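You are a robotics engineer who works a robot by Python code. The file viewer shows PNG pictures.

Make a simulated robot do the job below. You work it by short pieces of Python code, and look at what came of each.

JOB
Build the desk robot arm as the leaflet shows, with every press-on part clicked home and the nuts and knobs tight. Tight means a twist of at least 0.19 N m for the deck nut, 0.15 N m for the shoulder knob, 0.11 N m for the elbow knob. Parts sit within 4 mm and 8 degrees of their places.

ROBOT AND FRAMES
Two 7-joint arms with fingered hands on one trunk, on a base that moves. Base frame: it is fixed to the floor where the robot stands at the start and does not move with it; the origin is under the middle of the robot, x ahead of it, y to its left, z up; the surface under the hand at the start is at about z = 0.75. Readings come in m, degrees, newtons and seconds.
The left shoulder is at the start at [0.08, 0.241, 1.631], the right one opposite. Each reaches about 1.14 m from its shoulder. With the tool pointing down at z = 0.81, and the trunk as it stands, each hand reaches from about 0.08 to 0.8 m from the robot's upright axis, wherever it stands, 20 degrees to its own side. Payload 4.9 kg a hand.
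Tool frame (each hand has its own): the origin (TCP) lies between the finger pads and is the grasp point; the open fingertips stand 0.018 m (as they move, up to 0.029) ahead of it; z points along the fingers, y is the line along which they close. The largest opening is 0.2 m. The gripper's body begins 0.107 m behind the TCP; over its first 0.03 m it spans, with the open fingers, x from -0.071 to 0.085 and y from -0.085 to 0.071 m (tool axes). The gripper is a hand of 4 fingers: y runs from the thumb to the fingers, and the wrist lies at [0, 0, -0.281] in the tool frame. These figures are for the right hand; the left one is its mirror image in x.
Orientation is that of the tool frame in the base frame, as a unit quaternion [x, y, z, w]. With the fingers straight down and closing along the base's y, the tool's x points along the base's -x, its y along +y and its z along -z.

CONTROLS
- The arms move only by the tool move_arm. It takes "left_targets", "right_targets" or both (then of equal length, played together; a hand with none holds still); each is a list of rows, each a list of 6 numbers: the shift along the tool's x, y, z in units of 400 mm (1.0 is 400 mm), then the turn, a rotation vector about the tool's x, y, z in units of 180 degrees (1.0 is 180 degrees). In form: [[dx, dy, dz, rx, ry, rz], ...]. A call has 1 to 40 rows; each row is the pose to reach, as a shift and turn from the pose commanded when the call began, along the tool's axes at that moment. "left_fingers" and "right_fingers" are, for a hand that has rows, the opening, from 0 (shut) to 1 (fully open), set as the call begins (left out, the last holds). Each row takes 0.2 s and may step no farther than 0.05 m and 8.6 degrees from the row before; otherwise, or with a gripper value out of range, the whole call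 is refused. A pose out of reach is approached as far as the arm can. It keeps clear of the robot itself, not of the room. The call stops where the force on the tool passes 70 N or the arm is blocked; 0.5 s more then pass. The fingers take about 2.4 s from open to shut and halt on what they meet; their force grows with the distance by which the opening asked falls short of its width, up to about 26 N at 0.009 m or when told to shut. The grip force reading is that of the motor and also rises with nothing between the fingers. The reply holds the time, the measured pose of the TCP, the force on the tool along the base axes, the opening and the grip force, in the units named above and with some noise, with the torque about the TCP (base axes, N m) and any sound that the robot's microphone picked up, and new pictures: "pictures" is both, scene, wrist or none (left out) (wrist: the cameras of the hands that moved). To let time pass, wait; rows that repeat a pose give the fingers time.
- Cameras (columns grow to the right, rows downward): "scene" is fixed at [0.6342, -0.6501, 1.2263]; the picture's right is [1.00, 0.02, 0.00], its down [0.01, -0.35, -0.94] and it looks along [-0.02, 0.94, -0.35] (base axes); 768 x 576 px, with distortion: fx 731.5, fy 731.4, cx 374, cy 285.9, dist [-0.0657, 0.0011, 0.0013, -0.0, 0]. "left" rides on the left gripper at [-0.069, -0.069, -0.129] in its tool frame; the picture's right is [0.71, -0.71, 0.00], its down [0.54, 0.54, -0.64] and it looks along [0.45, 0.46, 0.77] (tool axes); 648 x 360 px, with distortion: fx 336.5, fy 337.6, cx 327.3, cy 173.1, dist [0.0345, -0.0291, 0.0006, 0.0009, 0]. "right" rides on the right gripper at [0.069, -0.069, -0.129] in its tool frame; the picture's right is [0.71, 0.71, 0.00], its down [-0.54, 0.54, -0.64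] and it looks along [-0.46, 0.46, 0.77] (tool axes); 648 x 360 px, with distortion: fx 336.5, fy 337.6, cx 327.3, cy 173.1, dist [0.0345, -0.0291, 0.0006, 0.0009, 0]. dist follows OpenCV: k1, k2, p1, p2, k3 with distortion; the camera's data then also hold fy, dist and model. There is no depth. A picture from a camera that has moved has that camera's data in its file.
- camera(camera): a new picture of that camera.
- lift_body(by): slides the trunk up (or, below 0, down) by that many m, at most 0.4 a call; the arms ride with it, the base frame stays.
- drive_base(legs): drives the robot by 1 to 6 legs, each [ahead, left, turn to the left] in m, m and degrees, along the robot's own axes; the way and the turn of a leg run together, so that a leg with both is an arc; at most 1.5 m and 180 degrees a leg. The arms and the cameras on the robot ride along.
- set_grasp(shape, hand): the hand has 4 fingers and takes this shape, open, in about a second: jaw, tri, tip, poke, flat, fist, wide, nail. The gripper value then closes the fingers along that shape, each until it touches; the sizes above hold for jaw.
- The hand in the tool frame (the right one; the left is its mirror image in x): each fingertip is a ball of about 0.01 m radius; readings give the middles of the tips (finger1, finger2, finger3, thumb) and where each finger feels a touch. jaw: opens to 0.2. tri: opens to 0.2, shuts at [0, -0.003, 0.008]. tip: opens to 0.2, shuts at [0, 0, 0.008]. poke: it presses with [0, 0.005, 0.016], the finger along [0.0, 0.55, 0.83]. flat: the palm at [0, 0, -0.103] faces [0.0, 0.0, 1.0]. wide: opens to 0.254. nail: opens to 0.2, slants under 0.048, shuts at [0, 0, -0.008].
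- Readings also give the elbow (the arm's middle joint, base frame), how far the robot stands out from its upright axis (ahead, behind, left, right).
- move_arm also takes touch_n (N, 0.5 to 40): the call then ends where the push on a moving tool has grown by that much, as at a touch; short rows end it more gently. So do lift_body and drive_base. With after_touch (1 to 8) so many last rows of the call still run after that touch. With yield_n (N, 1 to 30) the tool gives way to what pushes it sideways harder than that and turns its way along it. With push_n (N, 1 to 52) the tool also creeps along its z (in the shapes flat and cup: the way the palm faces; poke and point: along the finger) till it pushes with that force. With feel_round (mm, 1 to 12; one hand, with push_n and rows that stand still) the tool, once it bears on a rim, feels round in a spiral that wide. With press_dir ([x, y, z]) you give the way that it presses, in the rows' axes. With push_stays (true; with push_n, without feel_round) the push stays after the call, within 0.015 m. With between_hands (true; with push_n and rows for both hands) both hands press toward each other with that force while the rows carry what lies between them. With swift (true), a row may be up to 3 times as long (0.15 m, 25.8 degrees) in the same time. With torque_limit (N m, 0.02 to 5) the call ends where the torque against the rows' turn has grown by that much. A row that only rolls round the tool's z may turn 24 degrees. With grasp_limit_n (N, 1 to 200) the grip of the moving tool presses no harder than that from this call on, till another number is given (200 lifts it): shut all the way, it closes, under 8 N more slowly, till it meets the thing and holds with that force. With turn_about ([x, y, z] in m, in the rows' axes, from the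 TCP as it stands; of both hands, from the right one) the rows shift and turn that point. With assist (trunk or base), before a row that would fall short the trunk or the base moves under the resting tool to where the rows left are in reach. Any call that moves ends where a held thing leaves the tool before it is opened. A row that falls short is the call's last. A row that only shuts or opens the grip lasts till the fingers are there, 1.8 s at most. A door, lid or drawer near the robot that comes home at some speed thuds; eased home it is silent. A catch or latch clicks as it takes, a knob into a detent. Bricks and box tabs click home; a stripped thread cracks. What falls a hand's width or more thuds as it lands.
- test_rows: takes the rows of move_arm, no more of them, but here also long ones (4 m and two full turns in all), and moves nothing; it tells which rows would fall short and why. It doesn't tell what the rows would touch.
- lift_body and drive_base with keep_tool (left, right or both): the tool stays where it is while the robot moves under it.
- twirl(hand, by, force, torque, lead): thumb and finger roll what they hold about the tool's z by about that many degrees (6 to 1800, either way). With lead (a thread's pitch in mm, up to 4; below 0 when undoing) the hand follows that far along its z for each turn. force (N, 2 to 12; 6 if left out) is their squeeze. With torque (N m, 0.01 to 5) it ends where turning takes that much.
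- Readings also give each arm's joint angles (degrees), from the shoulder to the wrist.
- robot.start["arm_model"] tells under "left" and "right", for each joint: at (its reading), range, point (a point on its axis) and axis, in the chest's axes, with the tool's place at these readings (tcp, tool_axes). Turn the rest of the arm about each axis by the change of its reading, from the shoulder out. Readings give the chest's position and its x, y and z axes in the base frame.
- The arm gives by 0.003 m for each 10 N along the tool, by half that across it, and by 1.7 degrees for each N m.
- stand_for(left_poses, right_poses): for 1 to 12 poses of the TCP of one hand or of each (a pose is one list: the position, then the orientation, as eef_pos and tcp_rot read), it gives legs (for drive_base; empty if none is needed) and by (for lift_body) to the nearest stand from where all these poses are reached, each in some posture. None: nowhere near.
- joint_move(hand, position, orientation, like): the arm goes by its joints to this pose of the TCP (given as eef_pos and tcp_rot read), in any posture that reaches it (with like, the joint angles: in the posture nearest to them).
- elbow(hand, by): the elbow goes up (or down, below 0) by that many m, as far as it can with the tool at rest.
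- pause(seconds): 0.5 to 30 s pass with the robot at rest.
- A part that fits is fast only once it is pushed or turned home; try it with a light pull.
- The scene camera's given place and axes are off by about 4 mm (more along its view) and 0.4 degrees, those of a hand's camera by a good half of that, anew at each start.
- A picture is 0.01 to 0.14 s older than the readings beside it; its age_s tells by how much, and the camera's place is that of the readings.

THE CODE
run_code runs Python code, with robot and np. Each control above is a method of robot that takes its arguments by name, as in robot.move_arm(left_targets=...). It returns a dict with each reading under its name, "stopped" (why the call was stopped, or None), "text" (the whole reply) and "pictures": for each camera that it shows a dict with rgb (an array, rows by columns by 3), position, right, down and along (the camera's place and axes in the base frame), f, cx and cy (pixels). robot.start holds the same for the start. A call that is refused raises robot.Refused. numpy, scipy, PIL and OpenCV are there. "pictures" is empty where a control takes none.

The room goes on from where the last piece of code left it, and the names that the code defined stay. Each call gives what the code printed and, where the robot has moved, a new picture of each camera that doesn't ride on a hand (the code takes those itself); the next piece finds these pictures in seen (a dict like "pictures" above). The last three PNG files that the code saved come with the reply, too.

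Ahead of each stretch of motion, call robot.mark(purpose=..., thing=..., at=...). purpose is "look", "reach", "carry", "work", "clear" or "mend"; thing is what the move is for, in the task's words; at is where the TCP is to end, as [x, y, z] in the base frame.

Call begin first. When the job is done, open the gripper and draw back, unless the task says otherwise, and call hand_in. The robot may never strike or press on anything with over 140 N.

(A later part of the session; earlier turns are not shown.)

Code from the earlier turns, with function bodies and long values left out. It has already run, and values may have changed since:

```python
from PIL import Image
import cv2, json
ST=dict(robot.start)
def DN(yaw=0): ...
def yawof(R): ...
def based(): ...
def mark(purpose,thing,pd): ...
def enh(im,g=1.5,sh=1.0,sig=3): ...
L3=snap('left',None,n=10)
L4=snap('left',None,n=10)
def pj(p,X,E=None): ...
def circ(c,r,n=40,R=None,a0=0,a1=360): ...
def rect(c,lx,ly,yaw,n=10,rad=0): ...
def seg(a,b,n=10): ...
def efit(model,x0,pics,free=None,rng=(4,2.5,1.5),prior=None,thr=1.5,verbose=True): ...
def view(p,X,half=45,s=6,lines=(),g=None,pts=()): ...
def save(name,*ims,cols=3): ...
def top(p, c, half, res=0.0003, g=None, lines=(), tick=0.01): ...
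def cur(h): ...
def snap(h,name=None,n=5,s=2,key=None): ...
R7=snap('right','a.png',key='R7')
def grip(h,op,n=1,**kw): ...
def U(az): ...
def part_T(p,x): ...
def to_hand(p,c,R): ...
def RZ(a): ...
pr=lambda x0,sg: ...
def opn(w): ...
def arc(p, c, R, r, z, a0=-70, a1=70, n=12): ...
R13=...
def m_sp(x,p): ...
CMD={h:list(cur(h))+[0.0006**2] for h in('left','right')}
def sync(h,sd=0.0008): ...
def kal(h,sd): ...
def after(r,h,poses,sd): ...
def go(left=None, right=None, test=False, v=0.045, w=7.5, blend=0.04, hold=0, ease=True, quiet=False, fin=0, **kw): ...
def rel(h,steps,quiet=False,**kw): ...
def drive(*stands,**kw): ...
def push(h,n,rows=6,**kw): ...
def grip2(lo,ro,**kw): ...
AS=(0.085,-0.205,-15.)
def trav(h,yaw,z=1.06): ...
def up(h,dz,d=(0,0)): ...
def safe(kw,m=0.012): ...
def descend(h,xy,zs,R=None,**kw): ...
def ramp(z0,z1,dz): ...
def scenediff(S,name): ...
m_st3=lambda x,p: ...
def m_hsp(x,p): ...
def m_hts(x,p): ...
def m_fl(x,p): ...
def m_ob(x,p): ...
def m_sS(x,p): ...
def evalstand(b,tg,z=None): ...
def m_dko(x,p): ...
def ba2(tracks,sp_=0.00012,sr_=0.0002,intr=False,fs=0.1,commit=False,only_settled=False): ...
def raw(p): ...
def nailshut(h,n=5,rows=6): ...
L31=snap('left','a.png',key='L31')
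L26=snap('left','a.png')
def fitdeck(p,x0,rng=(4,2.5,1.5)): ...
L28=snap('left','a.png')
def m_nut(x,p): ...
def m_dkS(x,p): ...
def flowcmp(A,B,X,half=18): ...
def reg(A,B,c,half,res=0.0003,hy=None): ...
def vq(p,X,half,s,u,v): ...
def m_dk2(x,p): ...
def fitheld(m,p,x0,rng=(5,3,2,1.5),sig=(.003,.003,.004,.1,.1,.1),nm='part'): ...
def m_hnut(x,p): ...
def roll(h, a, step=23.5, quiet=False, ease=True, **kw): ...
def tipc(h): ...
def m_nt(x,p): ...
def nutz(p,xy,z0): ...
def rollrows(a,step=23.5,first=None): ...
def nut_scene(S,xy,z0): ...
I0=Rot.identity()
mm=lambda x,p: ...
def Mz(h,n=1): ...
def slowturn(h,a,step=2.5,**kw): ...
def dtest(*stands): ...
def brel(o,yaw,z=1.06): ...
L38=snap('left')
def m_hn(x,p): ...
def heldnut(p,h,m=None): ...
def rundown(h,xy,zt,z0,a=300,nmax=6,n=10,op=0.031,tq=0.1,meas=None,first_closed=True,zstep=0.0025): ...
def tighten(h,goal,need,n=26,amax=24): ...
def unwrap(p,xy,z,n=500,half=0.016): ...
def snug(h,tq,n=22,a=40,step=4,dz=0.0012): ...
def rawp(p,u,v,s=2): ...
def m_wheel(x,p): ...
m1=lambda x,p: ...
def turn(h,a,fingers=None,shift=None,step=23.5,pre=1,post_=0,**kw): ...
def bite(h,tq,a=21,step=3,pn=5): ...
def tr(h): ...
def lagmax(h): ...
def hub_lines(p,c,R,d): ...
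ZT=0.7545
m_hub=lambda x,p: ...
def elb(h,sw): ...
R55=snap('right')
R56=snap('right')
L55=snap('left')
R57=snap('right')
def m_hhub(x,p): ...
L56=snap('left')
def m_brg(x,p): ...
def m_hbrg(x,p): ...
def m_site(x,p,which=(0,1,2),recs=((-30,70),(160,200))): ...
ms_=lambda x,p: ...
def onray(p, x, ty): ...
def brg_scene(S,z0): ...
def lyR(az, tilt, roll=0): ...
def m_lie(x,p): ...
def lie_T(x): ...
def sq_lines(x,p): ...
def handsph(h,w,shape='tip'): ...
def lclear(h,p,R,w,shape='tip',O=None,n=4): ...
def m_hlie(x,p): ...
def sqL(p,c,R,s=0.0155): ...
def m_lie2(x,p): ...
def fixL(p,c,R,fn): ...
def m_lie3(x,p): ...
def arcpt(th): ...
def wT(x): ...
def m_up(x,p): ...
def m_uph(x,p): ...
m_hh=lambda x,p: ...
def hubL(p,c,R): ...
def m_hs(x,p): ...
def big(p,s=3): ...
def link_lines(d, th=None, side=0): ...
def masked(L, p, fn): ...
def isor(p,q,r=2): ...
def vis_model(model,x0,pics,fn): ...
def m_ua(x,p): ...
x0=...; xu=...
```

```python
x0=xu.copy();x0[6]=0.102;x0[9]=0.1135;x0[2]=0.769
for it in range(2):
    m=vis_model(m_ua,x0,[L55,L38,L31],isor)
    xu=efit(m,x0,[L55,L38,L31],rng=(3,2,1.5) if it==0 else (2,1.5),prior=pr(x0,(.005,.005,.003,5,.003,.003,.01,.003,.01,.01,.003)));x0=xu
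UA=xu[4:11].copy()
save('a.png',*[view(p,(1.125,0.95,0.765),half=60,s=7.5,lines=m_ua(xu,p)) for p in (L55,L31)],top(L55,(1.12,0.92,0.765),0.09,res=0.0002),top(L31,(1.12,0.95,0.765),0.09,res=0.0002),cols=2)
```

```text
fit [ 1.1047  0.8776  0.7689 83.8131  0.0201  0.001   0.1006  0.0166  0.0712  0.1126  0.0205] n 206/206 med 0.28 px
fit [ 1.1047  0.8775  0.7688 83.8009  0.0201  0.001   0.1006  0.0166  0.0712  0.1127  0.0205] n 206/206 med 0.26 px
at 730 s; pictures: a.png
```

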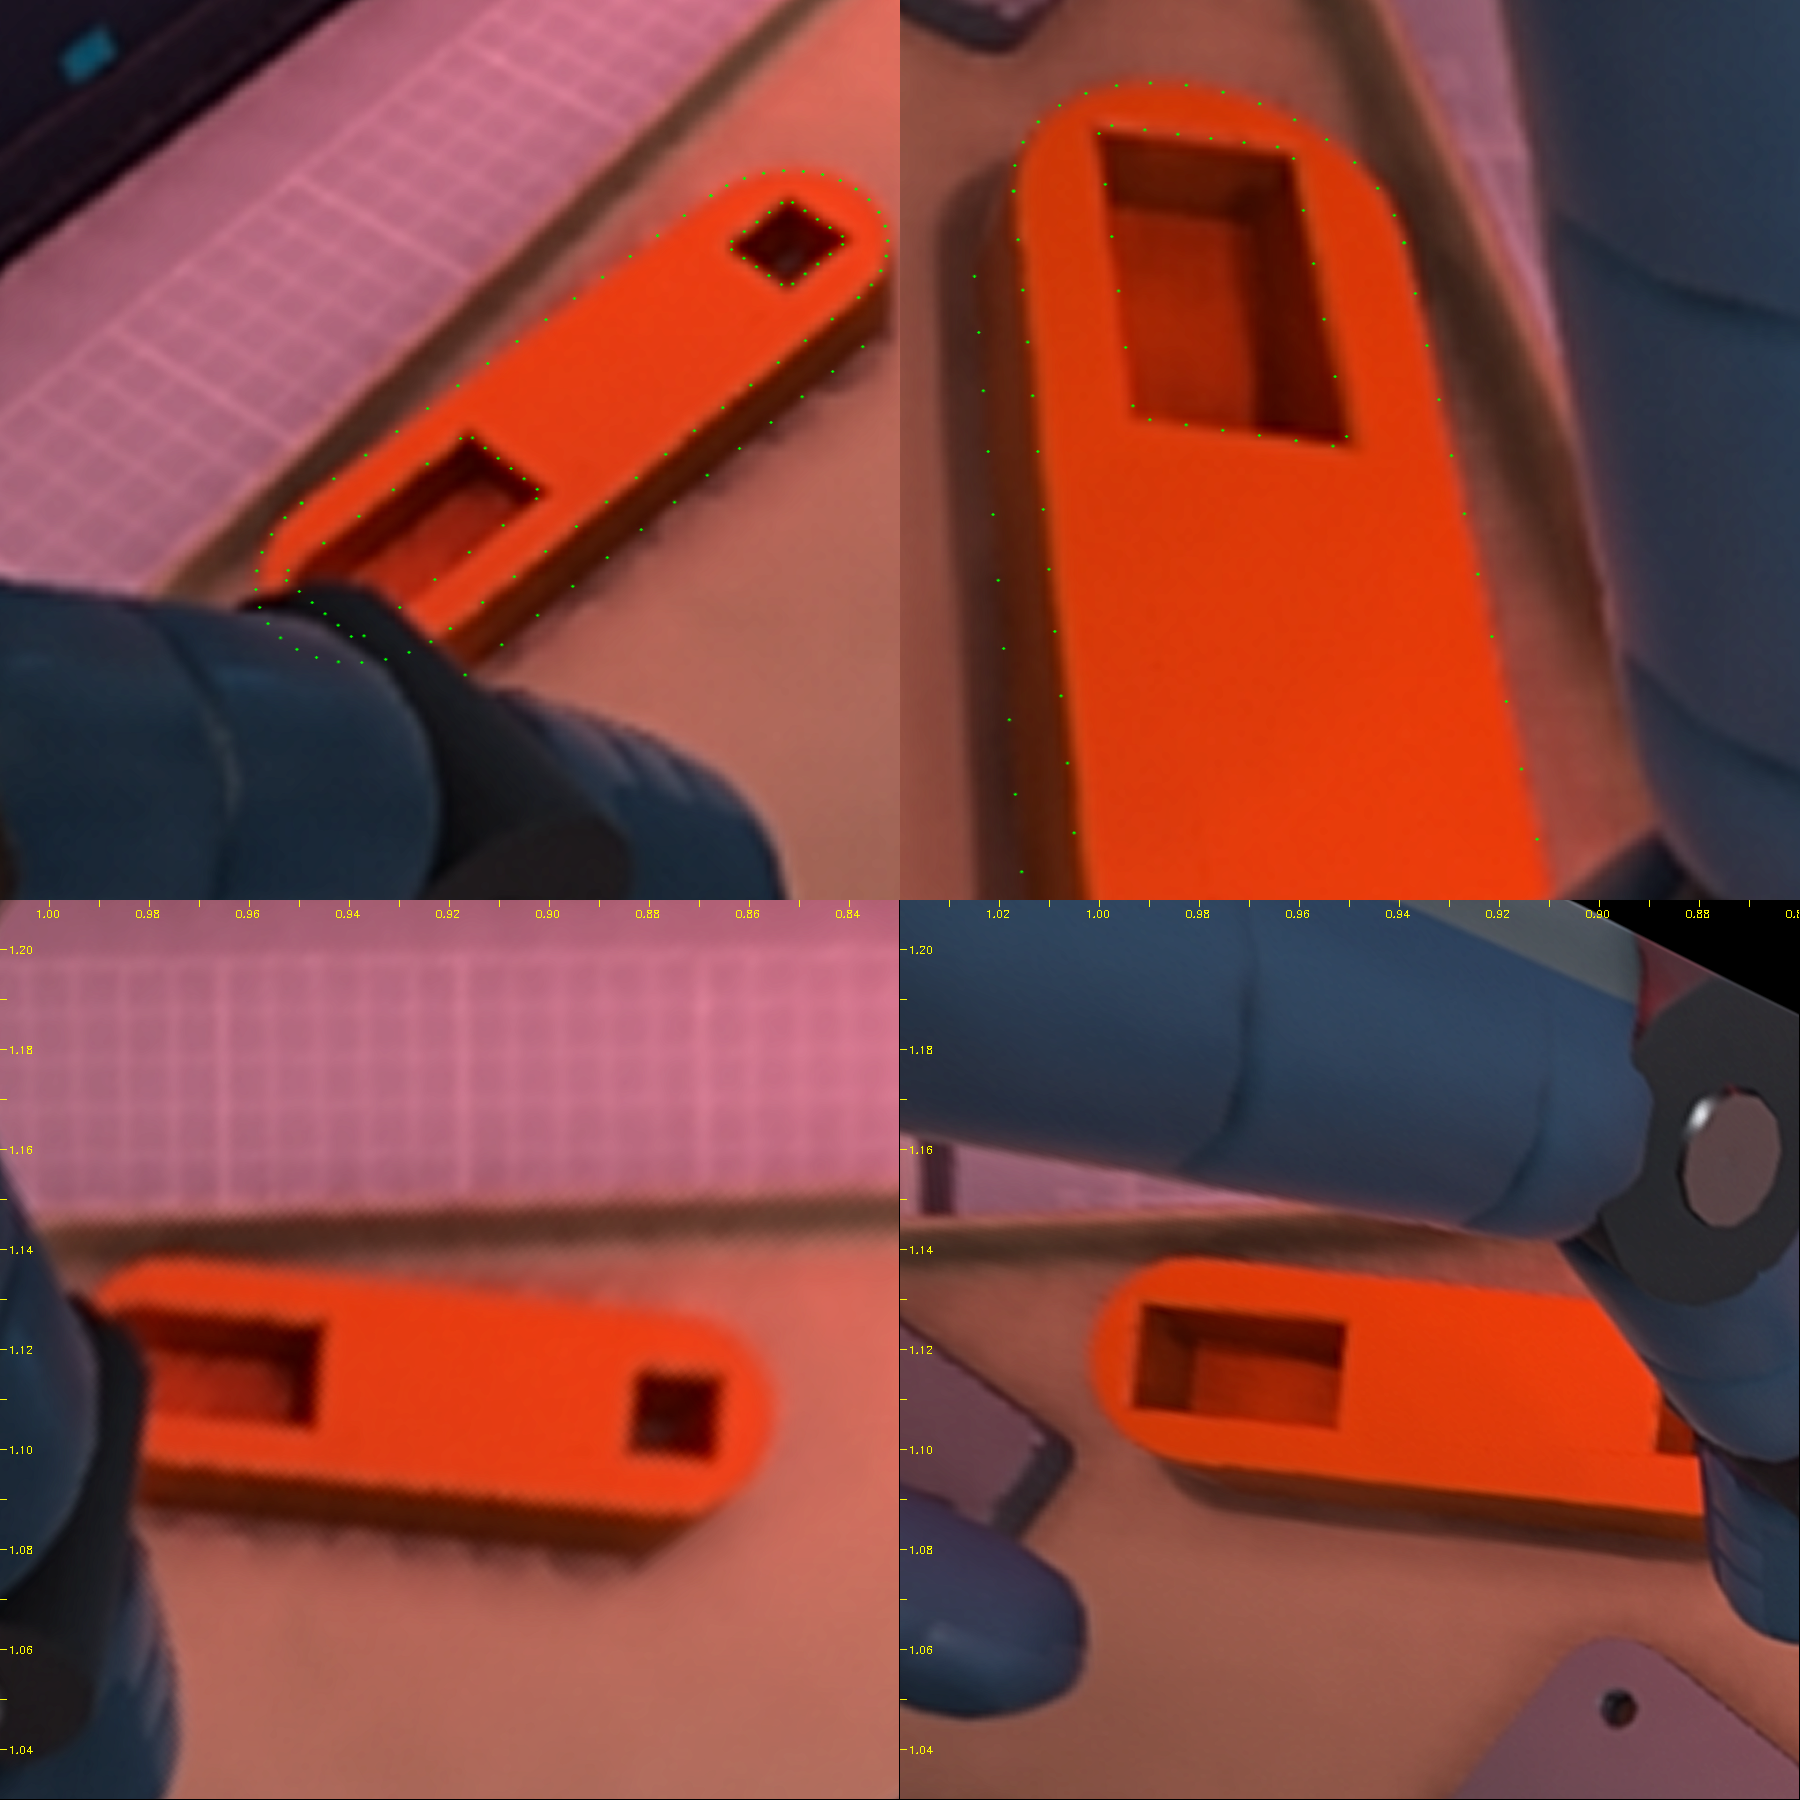

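```python
print(based(),ST['chest position'],ST['trunk travel left (down, up)'])
for b in [(0.262,0.80,-15),(0.27,0.84,-8),(0.27,0.80,-8),(0.27,0.78,-18),(0.27,0.82,-15),(0.27,0.86,-20)]:
    print(b,evalstand(b,[('left',(1.107,0.90,0.7745),-96),('right',(1.005,0.76,0.772),0),('right',(1.005,0.76,0.772),45)]))
print(evalstand(AS,[('left',(0.551,-0.418,0.876),90),('left',(0.551,-0.418,0.876),-270),('right',(0.551,-0.396,0.89),0)]))
print(CMD['left'][0],yawof(CMD['left'][1]),CMD['right'][0],yawof(CMD['right'][1]))
```

```text
[  0.0992  -0.1965 -13.6454] [0.2065, -0.0859, 1.4434] [-0.462, 0.378]
(0.262, 0.8, -15) [('l', 'e0.0 q4 50 q7 32', ('bar2', 0.054, 0.072)), ('r', 'e0.0 q4 29 q7 -56', ('monitor', 0.052, 0.052)), ('r', 'e0.0 q4 29 q7 -101', ('monitor', 0.052, 0.052))]
(0.27, 0.84, -8) [('l', 'e0.0 q4 38 q7 29', ('bar2', 0.054, 0.063)), ('r', 'e0.0 q4 51 q7 -46', ('monitor', 0.079, 0.079)), ('r', 'e0.0 q4 51 q7 -91', ('monitor', 0.079, 0.079))]
(0.27, 0.8, -8) [('l', 'e0.0 q4 42 q7 28', ('bar2', 0.054, 0.064)), ('r', 'e0.0 q4 47 q7 -45', ('wall', 0.079, 0.085)), ('r', 'e0.0 q4 47 q7 -90', ('monitor', 0.085, 0.085))]
(0.27, 0.78, -18) [('l', 'e0.0 q4 57 q7 35', ('bar2', 0.054, 0.078)), ('r', 'e0.0 q4 16 q7 -62', ('monitor', 0.043, 0.043)), ('r', 'e0.0 q4 16 q7 -107', ('monitor', 0.042, 0.042))]
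(0.27, 0.82, -15) [('l', 'e0.0 q4 51 q7 35', ('bar2', 0.054, 0.076)), ('r', 'e0.0 q4 37 q7 -53', ('monitor', 0.059, 0.059)), ('r', 'e0.0 q4 37 q7 -98', ('monitor', 0.059, 0.059))]
(0.27, 0.86, -20) [('l', 'e0.0 q4 55 q7 40', ('bar2', 0.054, 0.081)), ('r', 'e0.0 q4 29 q7 -61', ('monitor', 0.044, 0.044)), ('r', 'e0.0 q4 29 q7 -106', ('monitor', 0.044, 0.044))]
[('l', 'e0.0 q4 101 q7 -68', ('plant', 0.094, 0.599)), ('l', 'e0.0 q4 101 q7 -68', ('plant', 0.094, 0.599)), ('r', 'e0.0 q4 115 q7 -17', ('plant', 0.16, 0.923))]
[ 0.7915 -0.1415  1.0426] -200.22776026206674 [ 0.6705 -0.4527  1.0594] 74.98232529962127
at 730 s; pictures: none, as the robot has not moved
```

```python
T1=(0.27,0.82,-10)
print(dtest(T1))
mark('reach','upper arm',(1.107,0.90,0.7745))
r=drive(T1)
L71=snap('left','l.png');R74=snap('right','r.png')
```

```text
('leaflet', 0.037, 0.178, 'left', np.float64(0.58))
drive clearance ('leaflet', 0.037, 0.182)
L t735.9 [0.9582 0.9204 1.0435] yaw -196.8 tilt 1.0 F [-0.2 -1.  -0.1] M [-0.   -0.02  0.03] op 0.0129 g 0.1  sw 99 q7 -38
R t735.9 [0.8541 0.6013 1.0561] yaw 78.5 tilt 0.1 F [ 0.5  0.5 -0.6] M [ 0.02  0.01 -0.03] op 0.0398 g 0.1  sw 94 q7 -105
base [  0.27    0.823 -10.345] z 1.4431
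at 736 s; pictures: scene, l.png, r.png
```

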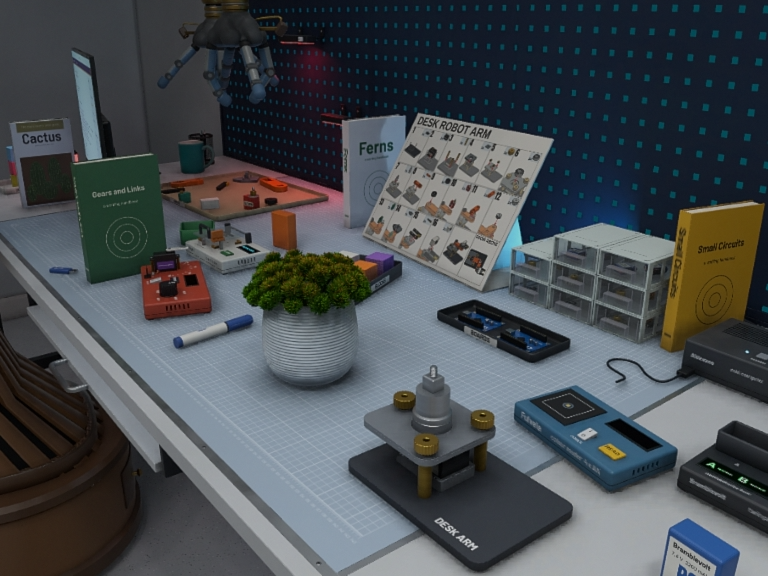

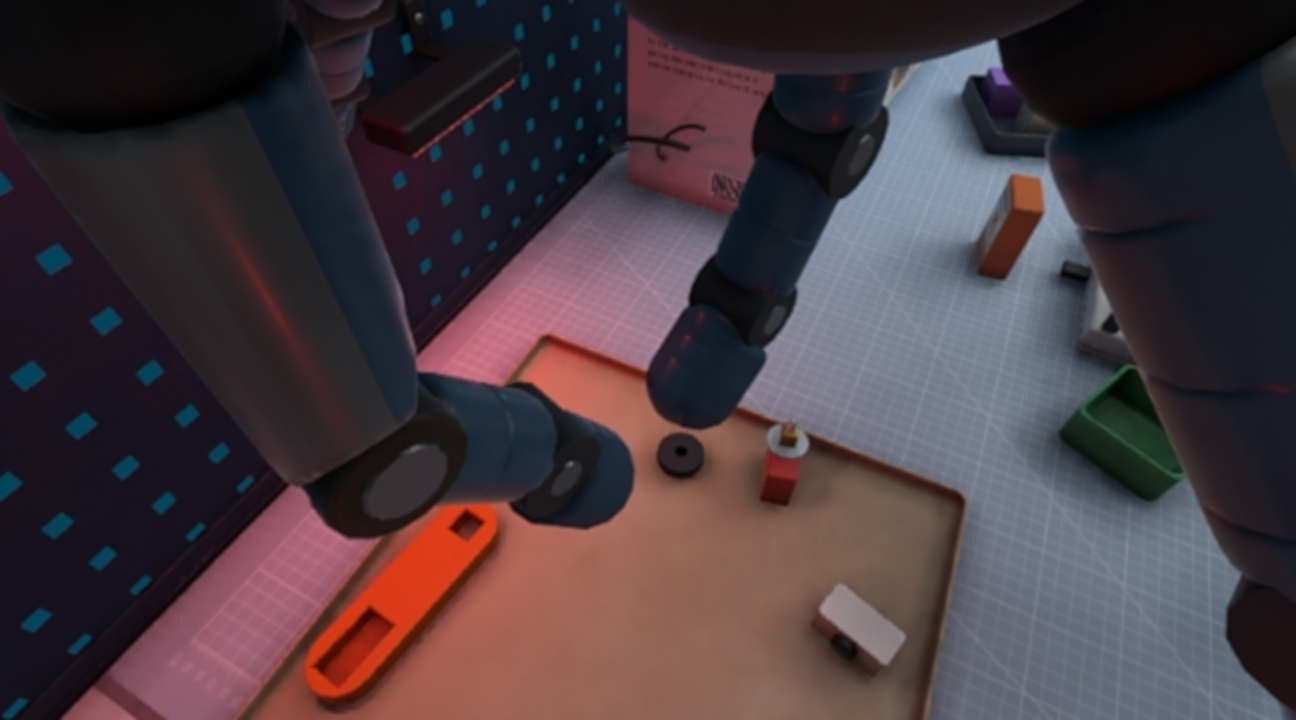

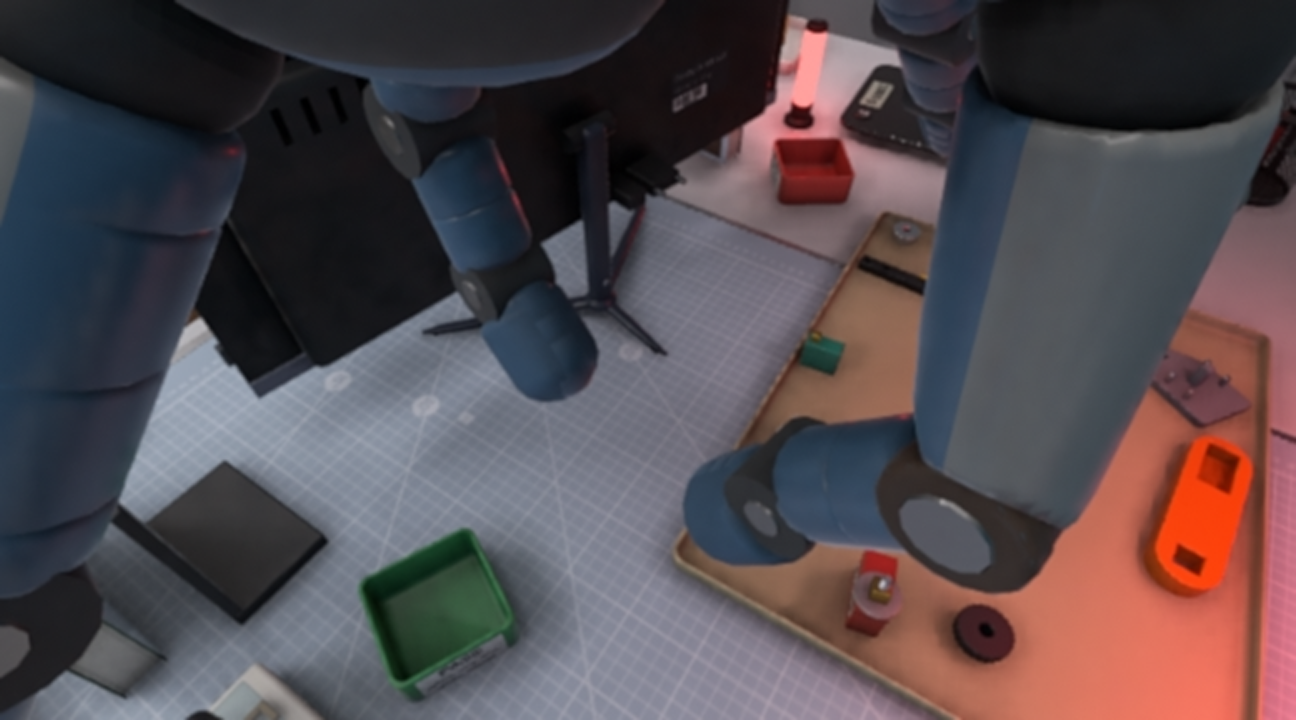

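```python
def fit_ua(pics,x0,free=(0,1,3),rng=(4,3,2,1.5)):
    for it in range(2):
        m=vis_model(m_ua,x0,pics,isor);x0=efit(m,x0,pics,free=list(free),rng=rng if it==0 else(2,1.5),verbose=it==1)
    return x0
xu1=fit_ua([L71],xu);fit_ua([R74],xu)
g=xu1[:3]+0.022*U(xu1[3]);Pg=np.r_[g[:2],0.812];Rg=DN(xu1[3]-180)
p0=CMD['left'][0];wp=[(np.r_[0.5*(p0[:2]+Pg[:2]),0.93],DN(-125)),(Pg+[-0.003,0,0.04],Rg),(Pg+[-0.003,0,0],Rg)]
safe(dict(left=wp))
r=go(left=wp,v=0.035,fin=1,left_fingers=opn(0.05));tr('left')
L72=snap('left','l.png');xu2=fit_ua([L72],xu1)
save('a.png',view(L72,g,half=110,s=4,lines=m_ua(xu2,L72)),top(L72,np.r_[g[:2]+[0.01,0],0.764],0.06,res=0.00015))
```

```text
fit [ 1.1035  0.8774  0.7688 83.8228  0.0201  0.001   0.1006  0.0166  0.0712  0.1127  0.0205] n 103/104 med 0.13 px
fit [ 1.1006  0.8766  0.7688 83.8577  0.0201  0.001   0.1006  0.0166  0.0712  0.1127  0.0205] n 108/108 med 0.15 px
 check left ('bar2', 0.022) monitor 0.093 ikerr 0.00 q [  26   71 -110   54   85  -63   37]
17 every row is in reach
L t740.5 [1.1059 0.9002 0.8141] yaw -96.2 tilt 0.5 F [-0.2  0.3 -0.4] M [ 0.02 -0.01  0.  ] op 0.0506 g 0.0  sw 92 q7 38
   err [[3.0, 0.9, 2.1]]
      r [145.9  35.1 146.2  34.9] ang [-0.  0. -0. -1.] z [-13.1   7.6 -13.4   7.7]
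fit [ 1.1033  0.8776  0.7688 83.8803  0.0201  0.001   0.1006  0.0166  0.0712  0.1127  0.0205] n 88/94 med 0.39 px
at 741 s; pictures: scene, l.png, a.png
```

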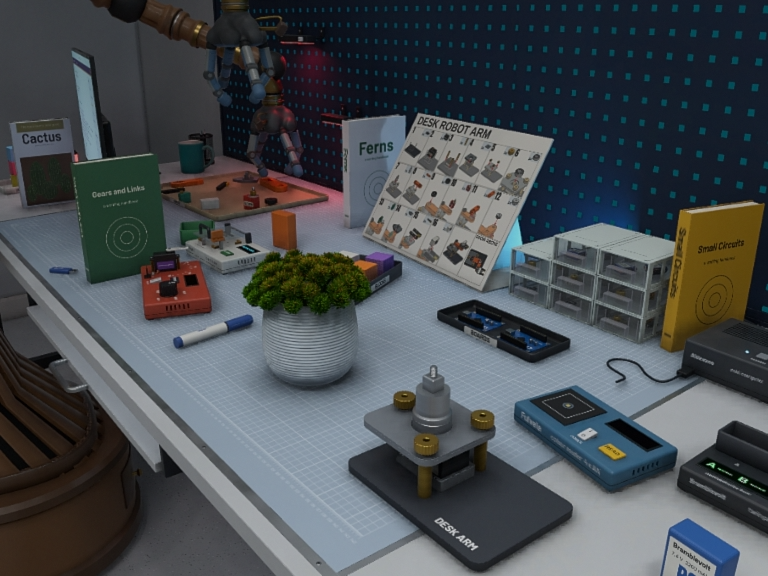

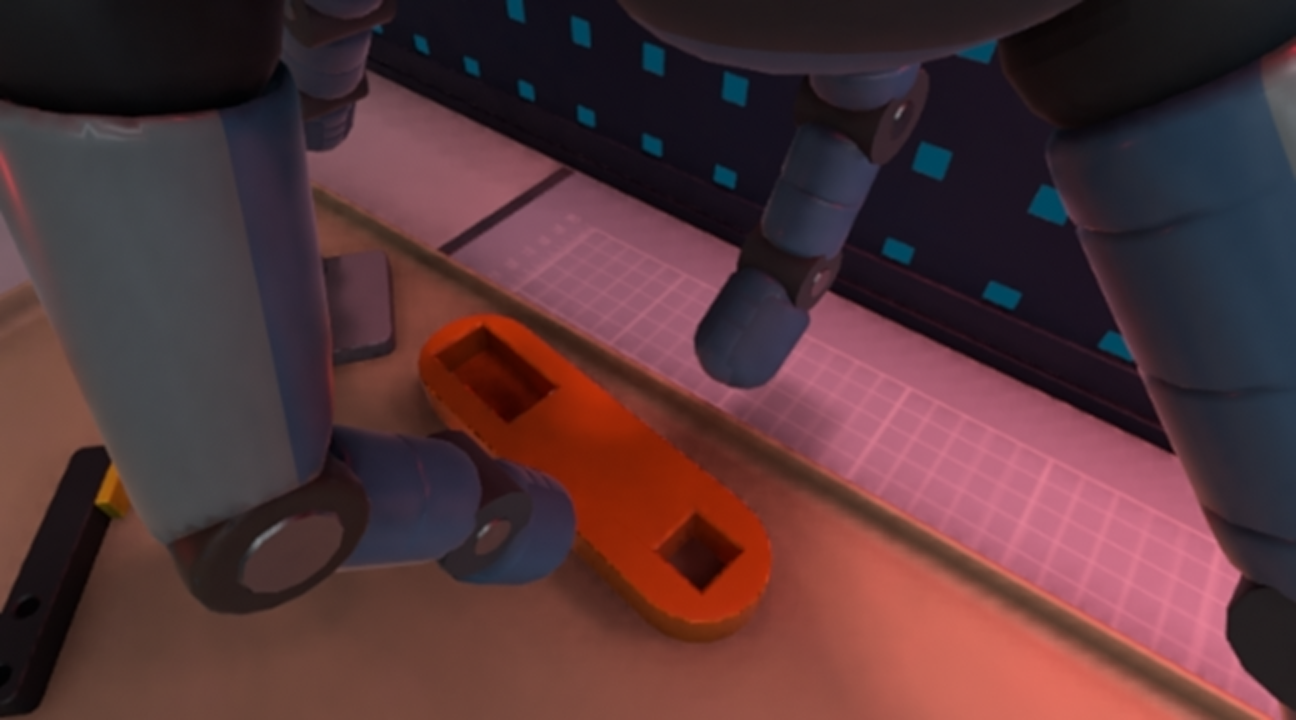

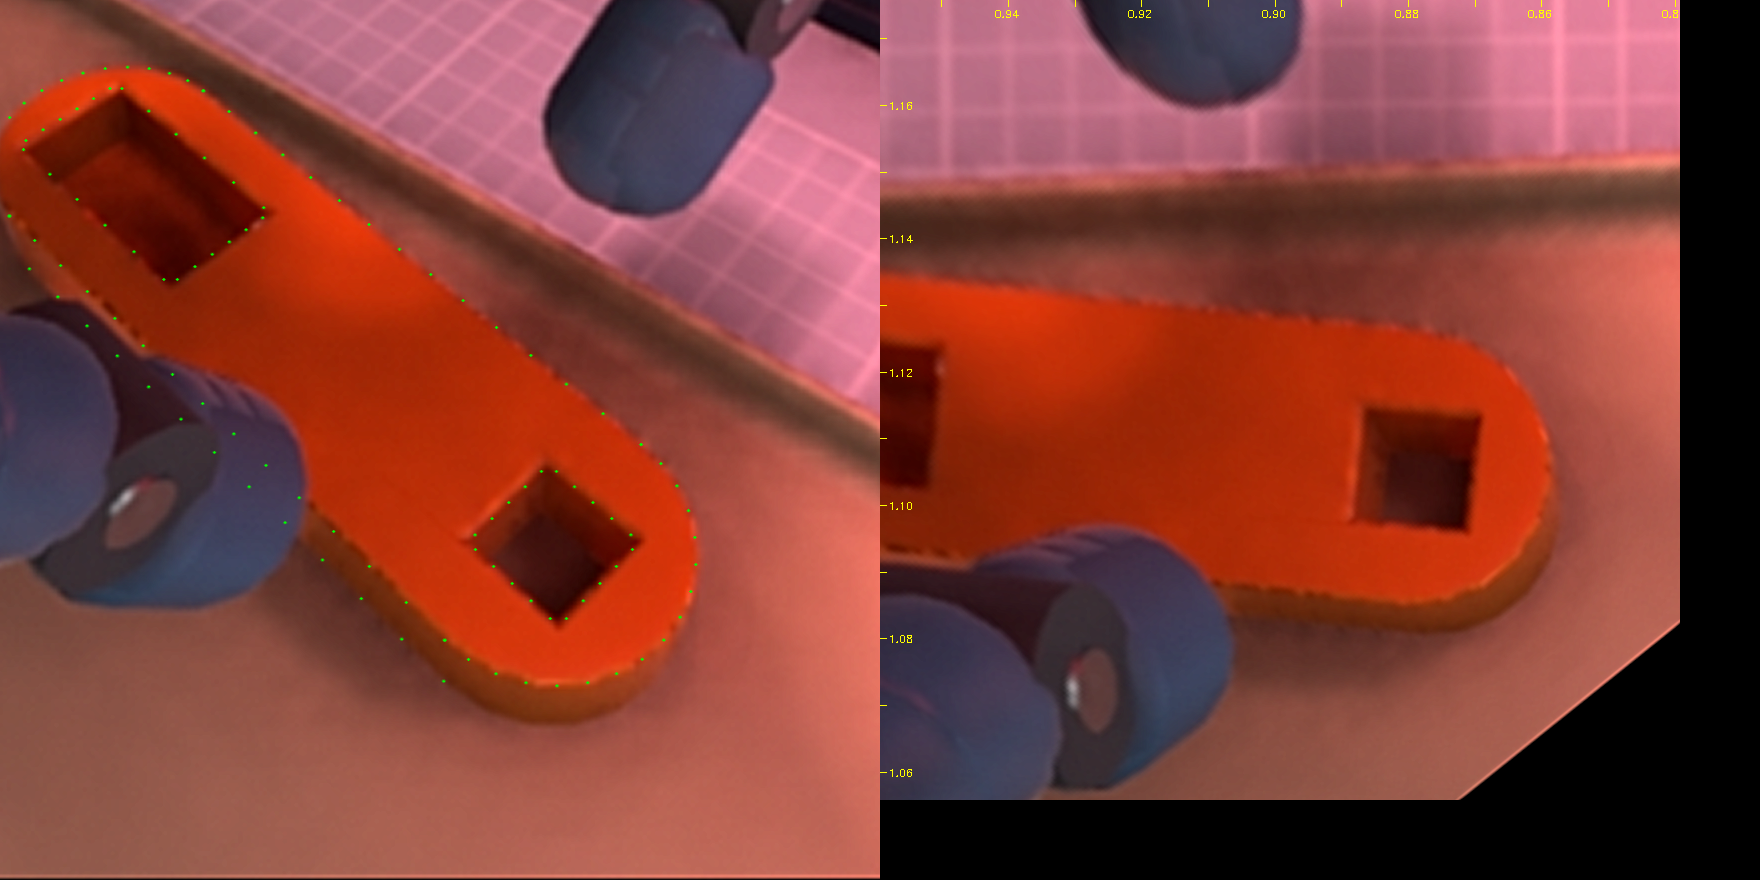

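```python
g=xu2[:3]+0.021*U(xu2[3]);xy=g[:2]-0.0025*U(xu2[3]-90)[:2];print(xy)
p=CMD['left'][0]
r=rel('left',[np.r_[xy-p[:2],-0.008],np.r_[xy-p[:2],-0.016],np.r_[xy-p[:2],-0.022],np.r_[xy-p[:2],-0.025]],left_fingers=opn(0.046));tr('left')
p=CMD['left'][0];print('tip centre',tipc('left'))
r=descend('left',xy,ramp(p[2],0.7735,0.002),touch_n=2.5);tr('left')
L73=snap('left','l.png');xu3=fit_ua([L73],xu2)
```

```text
[1.1031 0.8987]
L t741.7 [1.1045 0.8987 0.7887] yaw -96.3 tilt 0.4 F [0.7 0.2 0.1] M [ 0.02  0.01 -0.01] op 0.0444 g 0.1  sw 93 q7 36
      r [145.4  32.  146.2  32.1] ang [-0.  1. -0.  1.] z [-13.3   7.8 -13.4   9.1]
tip centre [1.1044 0.8991]
STOPPED: stopped in row 8 (left hand): the force on the tool changed by as much as was asked; the commanded pose now lies on the row's line, as far along as the tool got
L t744.1 [1.1042 0.8991 0.7748] yaw -96.2 tilt 0.5 F [-2.  -0.8  1.6] M [ 0.01 -0.07  0.  ] op 0.045 g 0.1 touch - (1.4,44.2,7.6) - - sw 92 q7 35
      r [145.4  30.9 146.2  33.3] ang [-0.  2. -0.  0.] z [-13.3   8.1 -13.4   7.8]
fit [ 1.1033  0.8782  0.7688 83.2648  0.0201  0.001   0.1006  0.0166  0.0712  0.1127  0.0205] n 98/106 med 0.36 px
at 744 s; pictures: scene, l.png
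```

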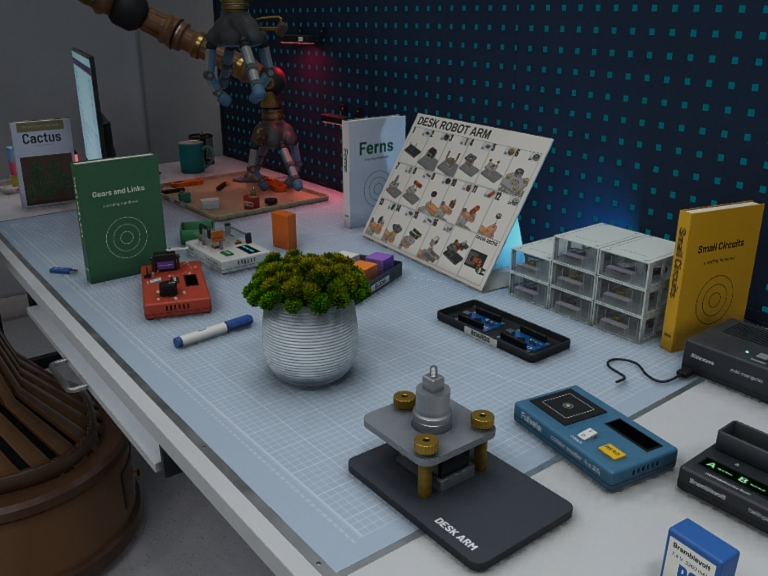

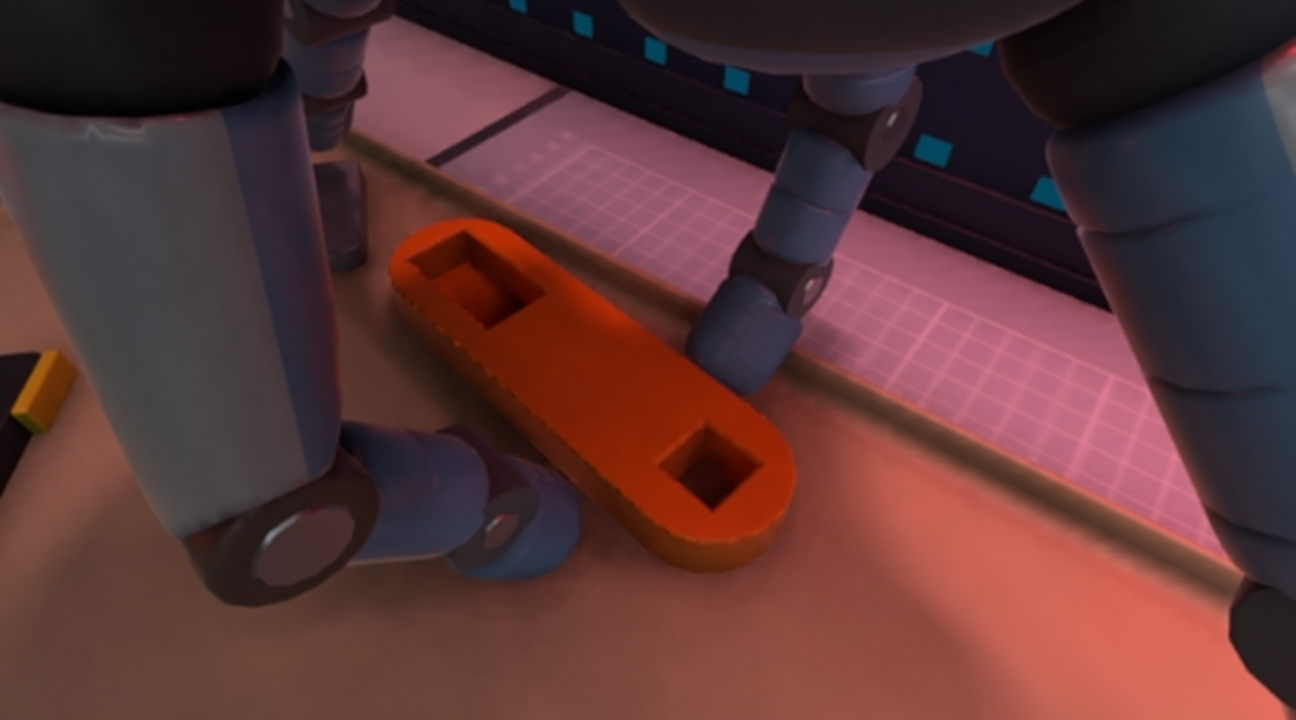

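```python
r=grip('left',0.0,n=2,grasp_limit_n=200);tr('left')
mark('carry','upper arm',(0.551,-0.417,0.876))
r=rel('left',[(0,0,0.002),(-0.0005,0,0.006),(-0.002,0,0.012),(-0.004,0,0.020),(-0.005,0,0.025),(-0.005,0,0.025),(-0.005,0,0.025)]);tr('left')
L74=snap('left','l.png')
def m_hua(x,p):
    c,R=part_T(p,x);return [c+R.apply(l) for l in link_lines(UA,0.0145,1)]
x0=to_hand(L73,xu3[:3],RZ(xu3[3]))
mm=vis_model(m_hua,x0,[L74],isor);xa=fitheld(mm,L74,x0,rng=(6,4,2.5,1.5),nm='arm')
save('a.png',view(L74,cur('left')[0],half=130,s=3.5,lines=m_hua(xa,L74)))
```

```text
L t745.0 [1.1027 0.8984 0.7733] yaw -96.3 tilt 0.5 F [-0.7 -0.2  1.5] M [-0.01 -0.01  0.04] op 0.0356 g 26.0 touch - (-0.1,21.1,8.7) - (-0.3,-19.8,7.9) sw 93 q7 35
      r [139.8  26.8 139.7  25.5] ang [-0.  0. -0.  1.] z [-8.8  8.4 -7.9  6.8]
L t746.6 [1.0986 0.8993 0.7984] yaw -96.1 tilt 0.5 F [-0.   0.2 -0.4] M [-0.03 -0.    0.  ] op 0.0358 g 26.6 touch - (0.0,21.3,8.3) - (0.2,-18.0,6.8) sw 92 q7 38
      r [115.3  26.8 114.1  25.5] ang [-0.  0.  0.  1.] z [6.6 8.4 5.8 6.8]
arm [1.0965 0.8784 0.7944] axis [1.3 1.2] yaw 82.9 in hand [-21.    0.1   3.9]
at 747 s; pictures: scene, l.png, a.png
```

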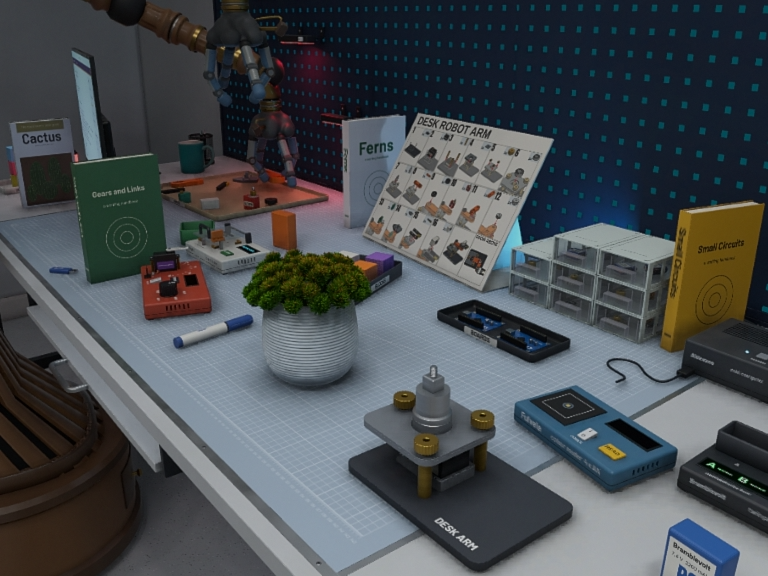

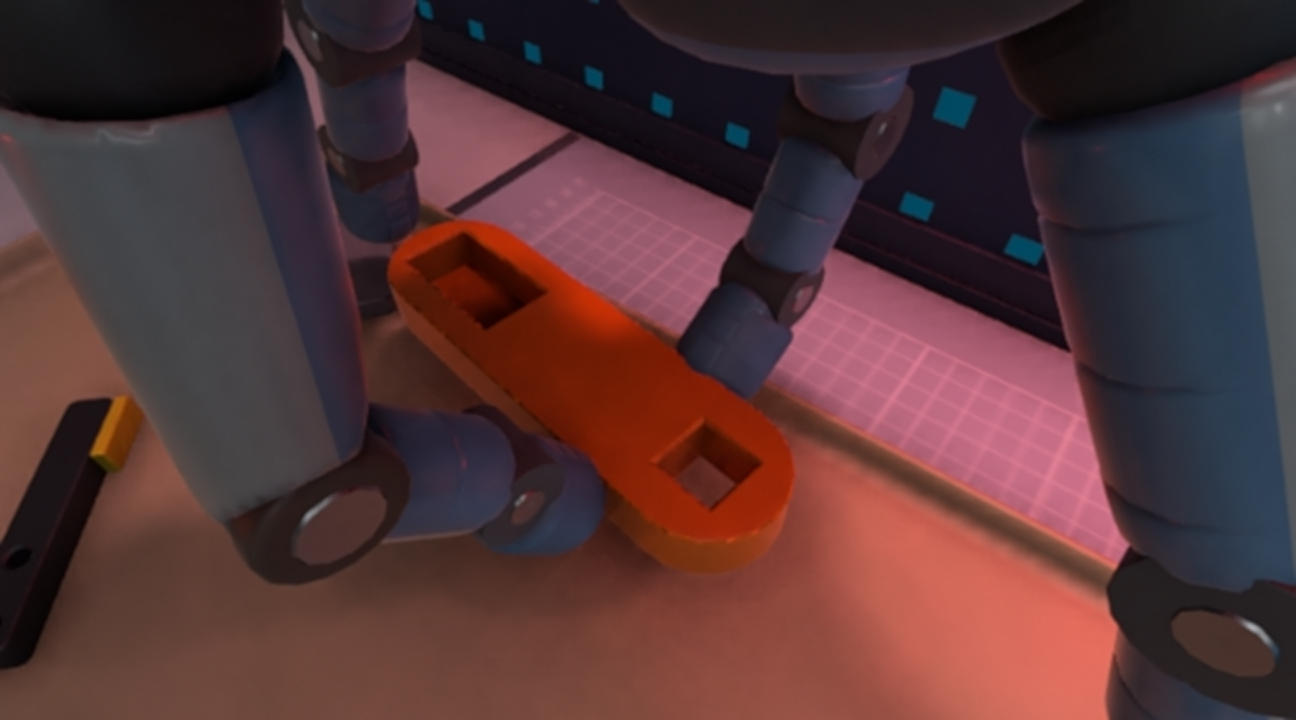

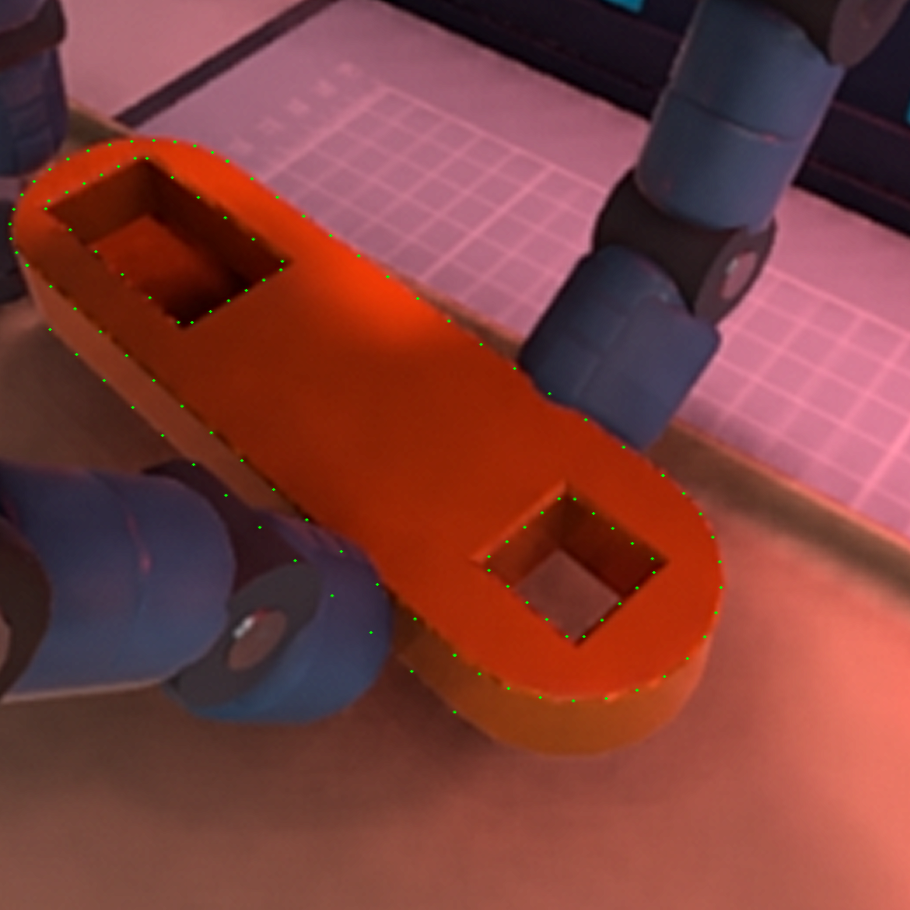

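```python
def m_knob(x,p):
    c=np.array([x[0],x[1],x[2]]);return [circ(c,x[3],28),circ(c,x[4],12),arc(p,c,I0,x[3],x[5]-x[2],-60,60,10)]
ims=[]
for p in (R74,L71,R56,R57,R7,R13):
    x0=np.array([1.003,0.76,0.765,0.017,0.004,ZT]);u=pj(p,x0[None,:3])[0]
    try:
        xk=efit(m_knob,x0,[p],free=[0,1,2,3,4],rng=(5,3,2,1.5),prior=pr(x0,(.01,.01,.004,.002,.001,1)))
        ims.append(view(p,x0[:3],half=40,s=7.5,lines=m_knob(xk,p)))
    except Exception as e: print(e)
save('a.png',*ims)
```

```text
fit [1.0048 0.7616 0.7627 0.0167 0.0039 0.7545] n 49/50 med 0.13 px
fit [1.0072 0.7573 0.7632 0.0165 0.0034 0.7545] n 45/50 med 0.13 px
fit [1.007  0.762  0.7632 0.016  0.     0.7545] n 43/50 med 0.31 px
fit [1.0039 0.7567 0.7659 0.0213 0.0036 0.7545] n 9/50 med 0.11 px
fit [1.0029 0.7581 0.7721 0.0175 0.0028 0.7545] n 38/50 med 0.40 px
fit [1.0021 0.757  0.7688 0.0193 0.     0.7545] n 40/50 med 0.38 px
at 747 s; pictures: a.png
```

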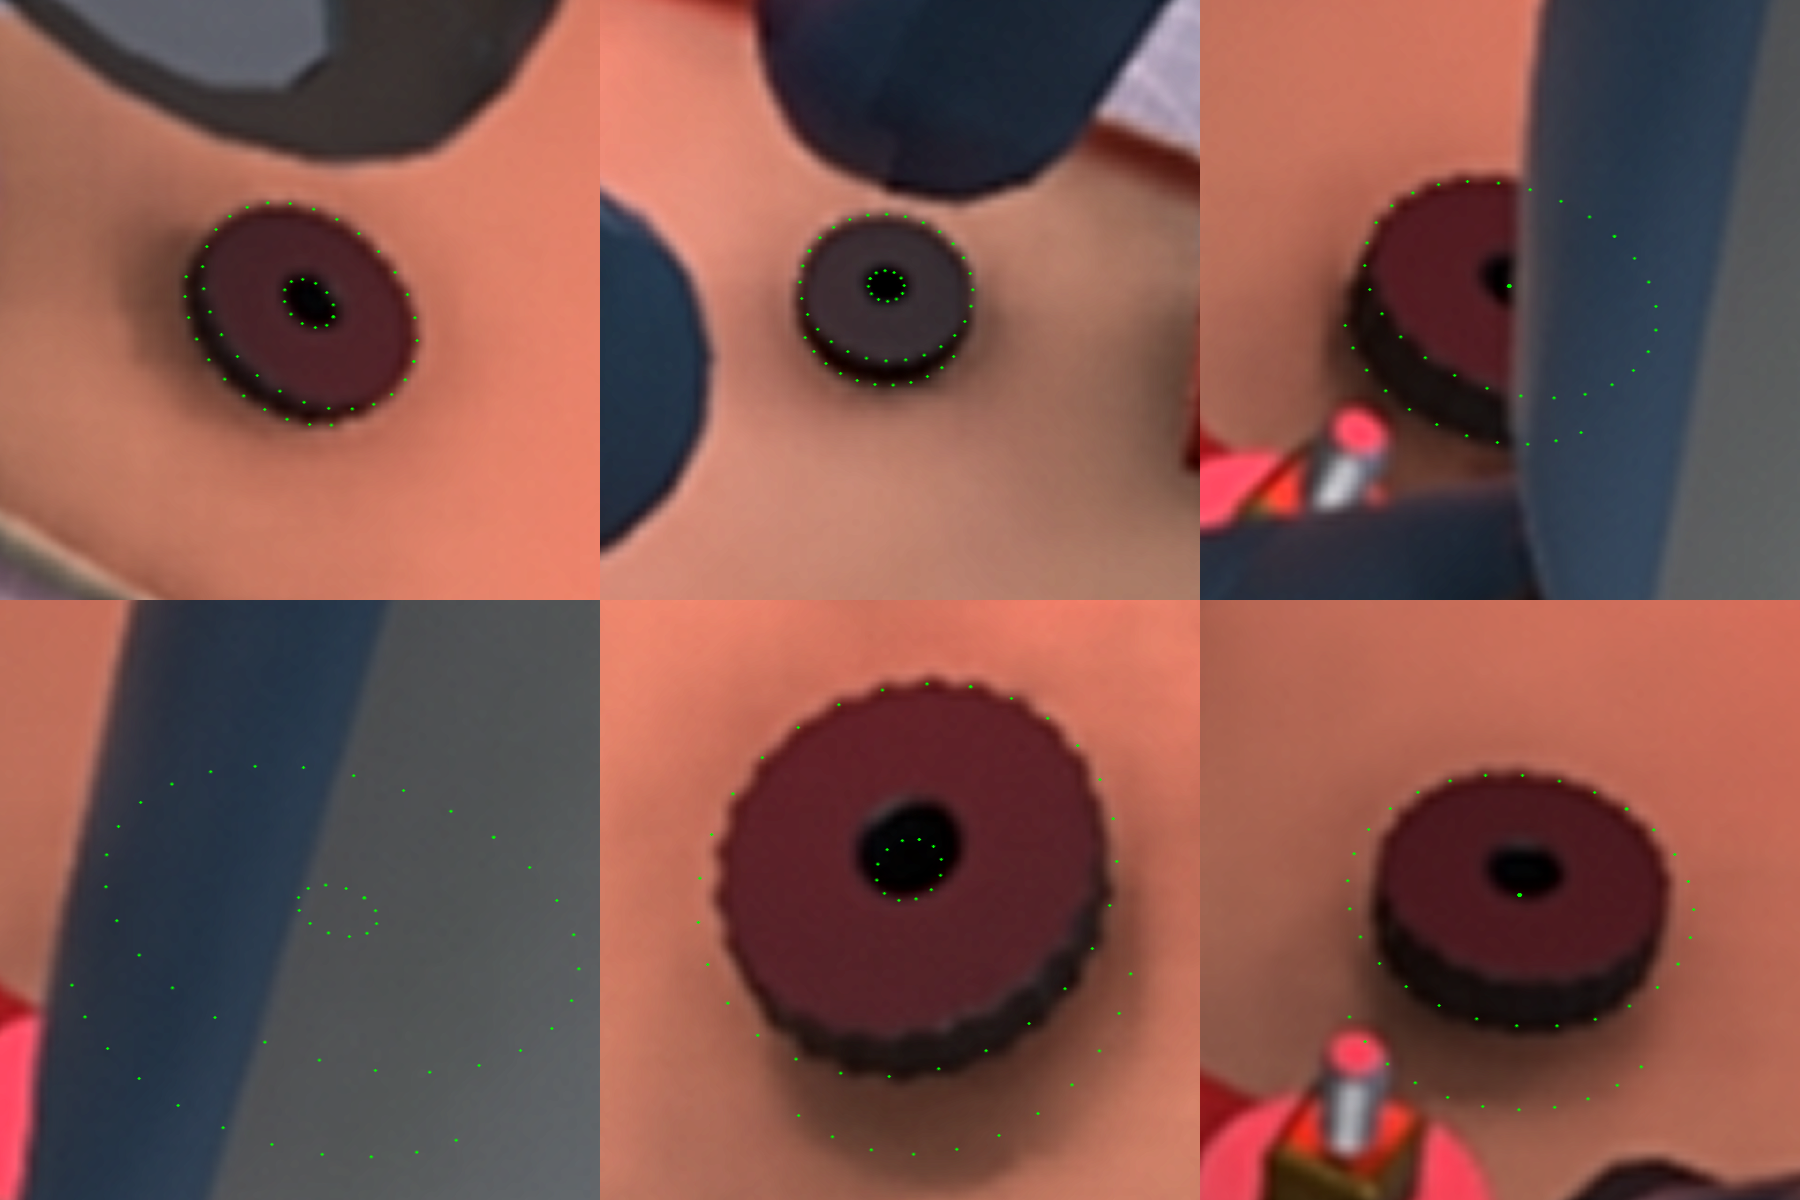

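```python
save('a.png',*[view(p,(0.945,0.75,0.785),half=h,s=300/h) for p,h in ((R74,45),(L71,45),(R56,75),(R13,90),(R57,100),(L56,60))])
```

```text
at 747 s; pictures: a.png
```

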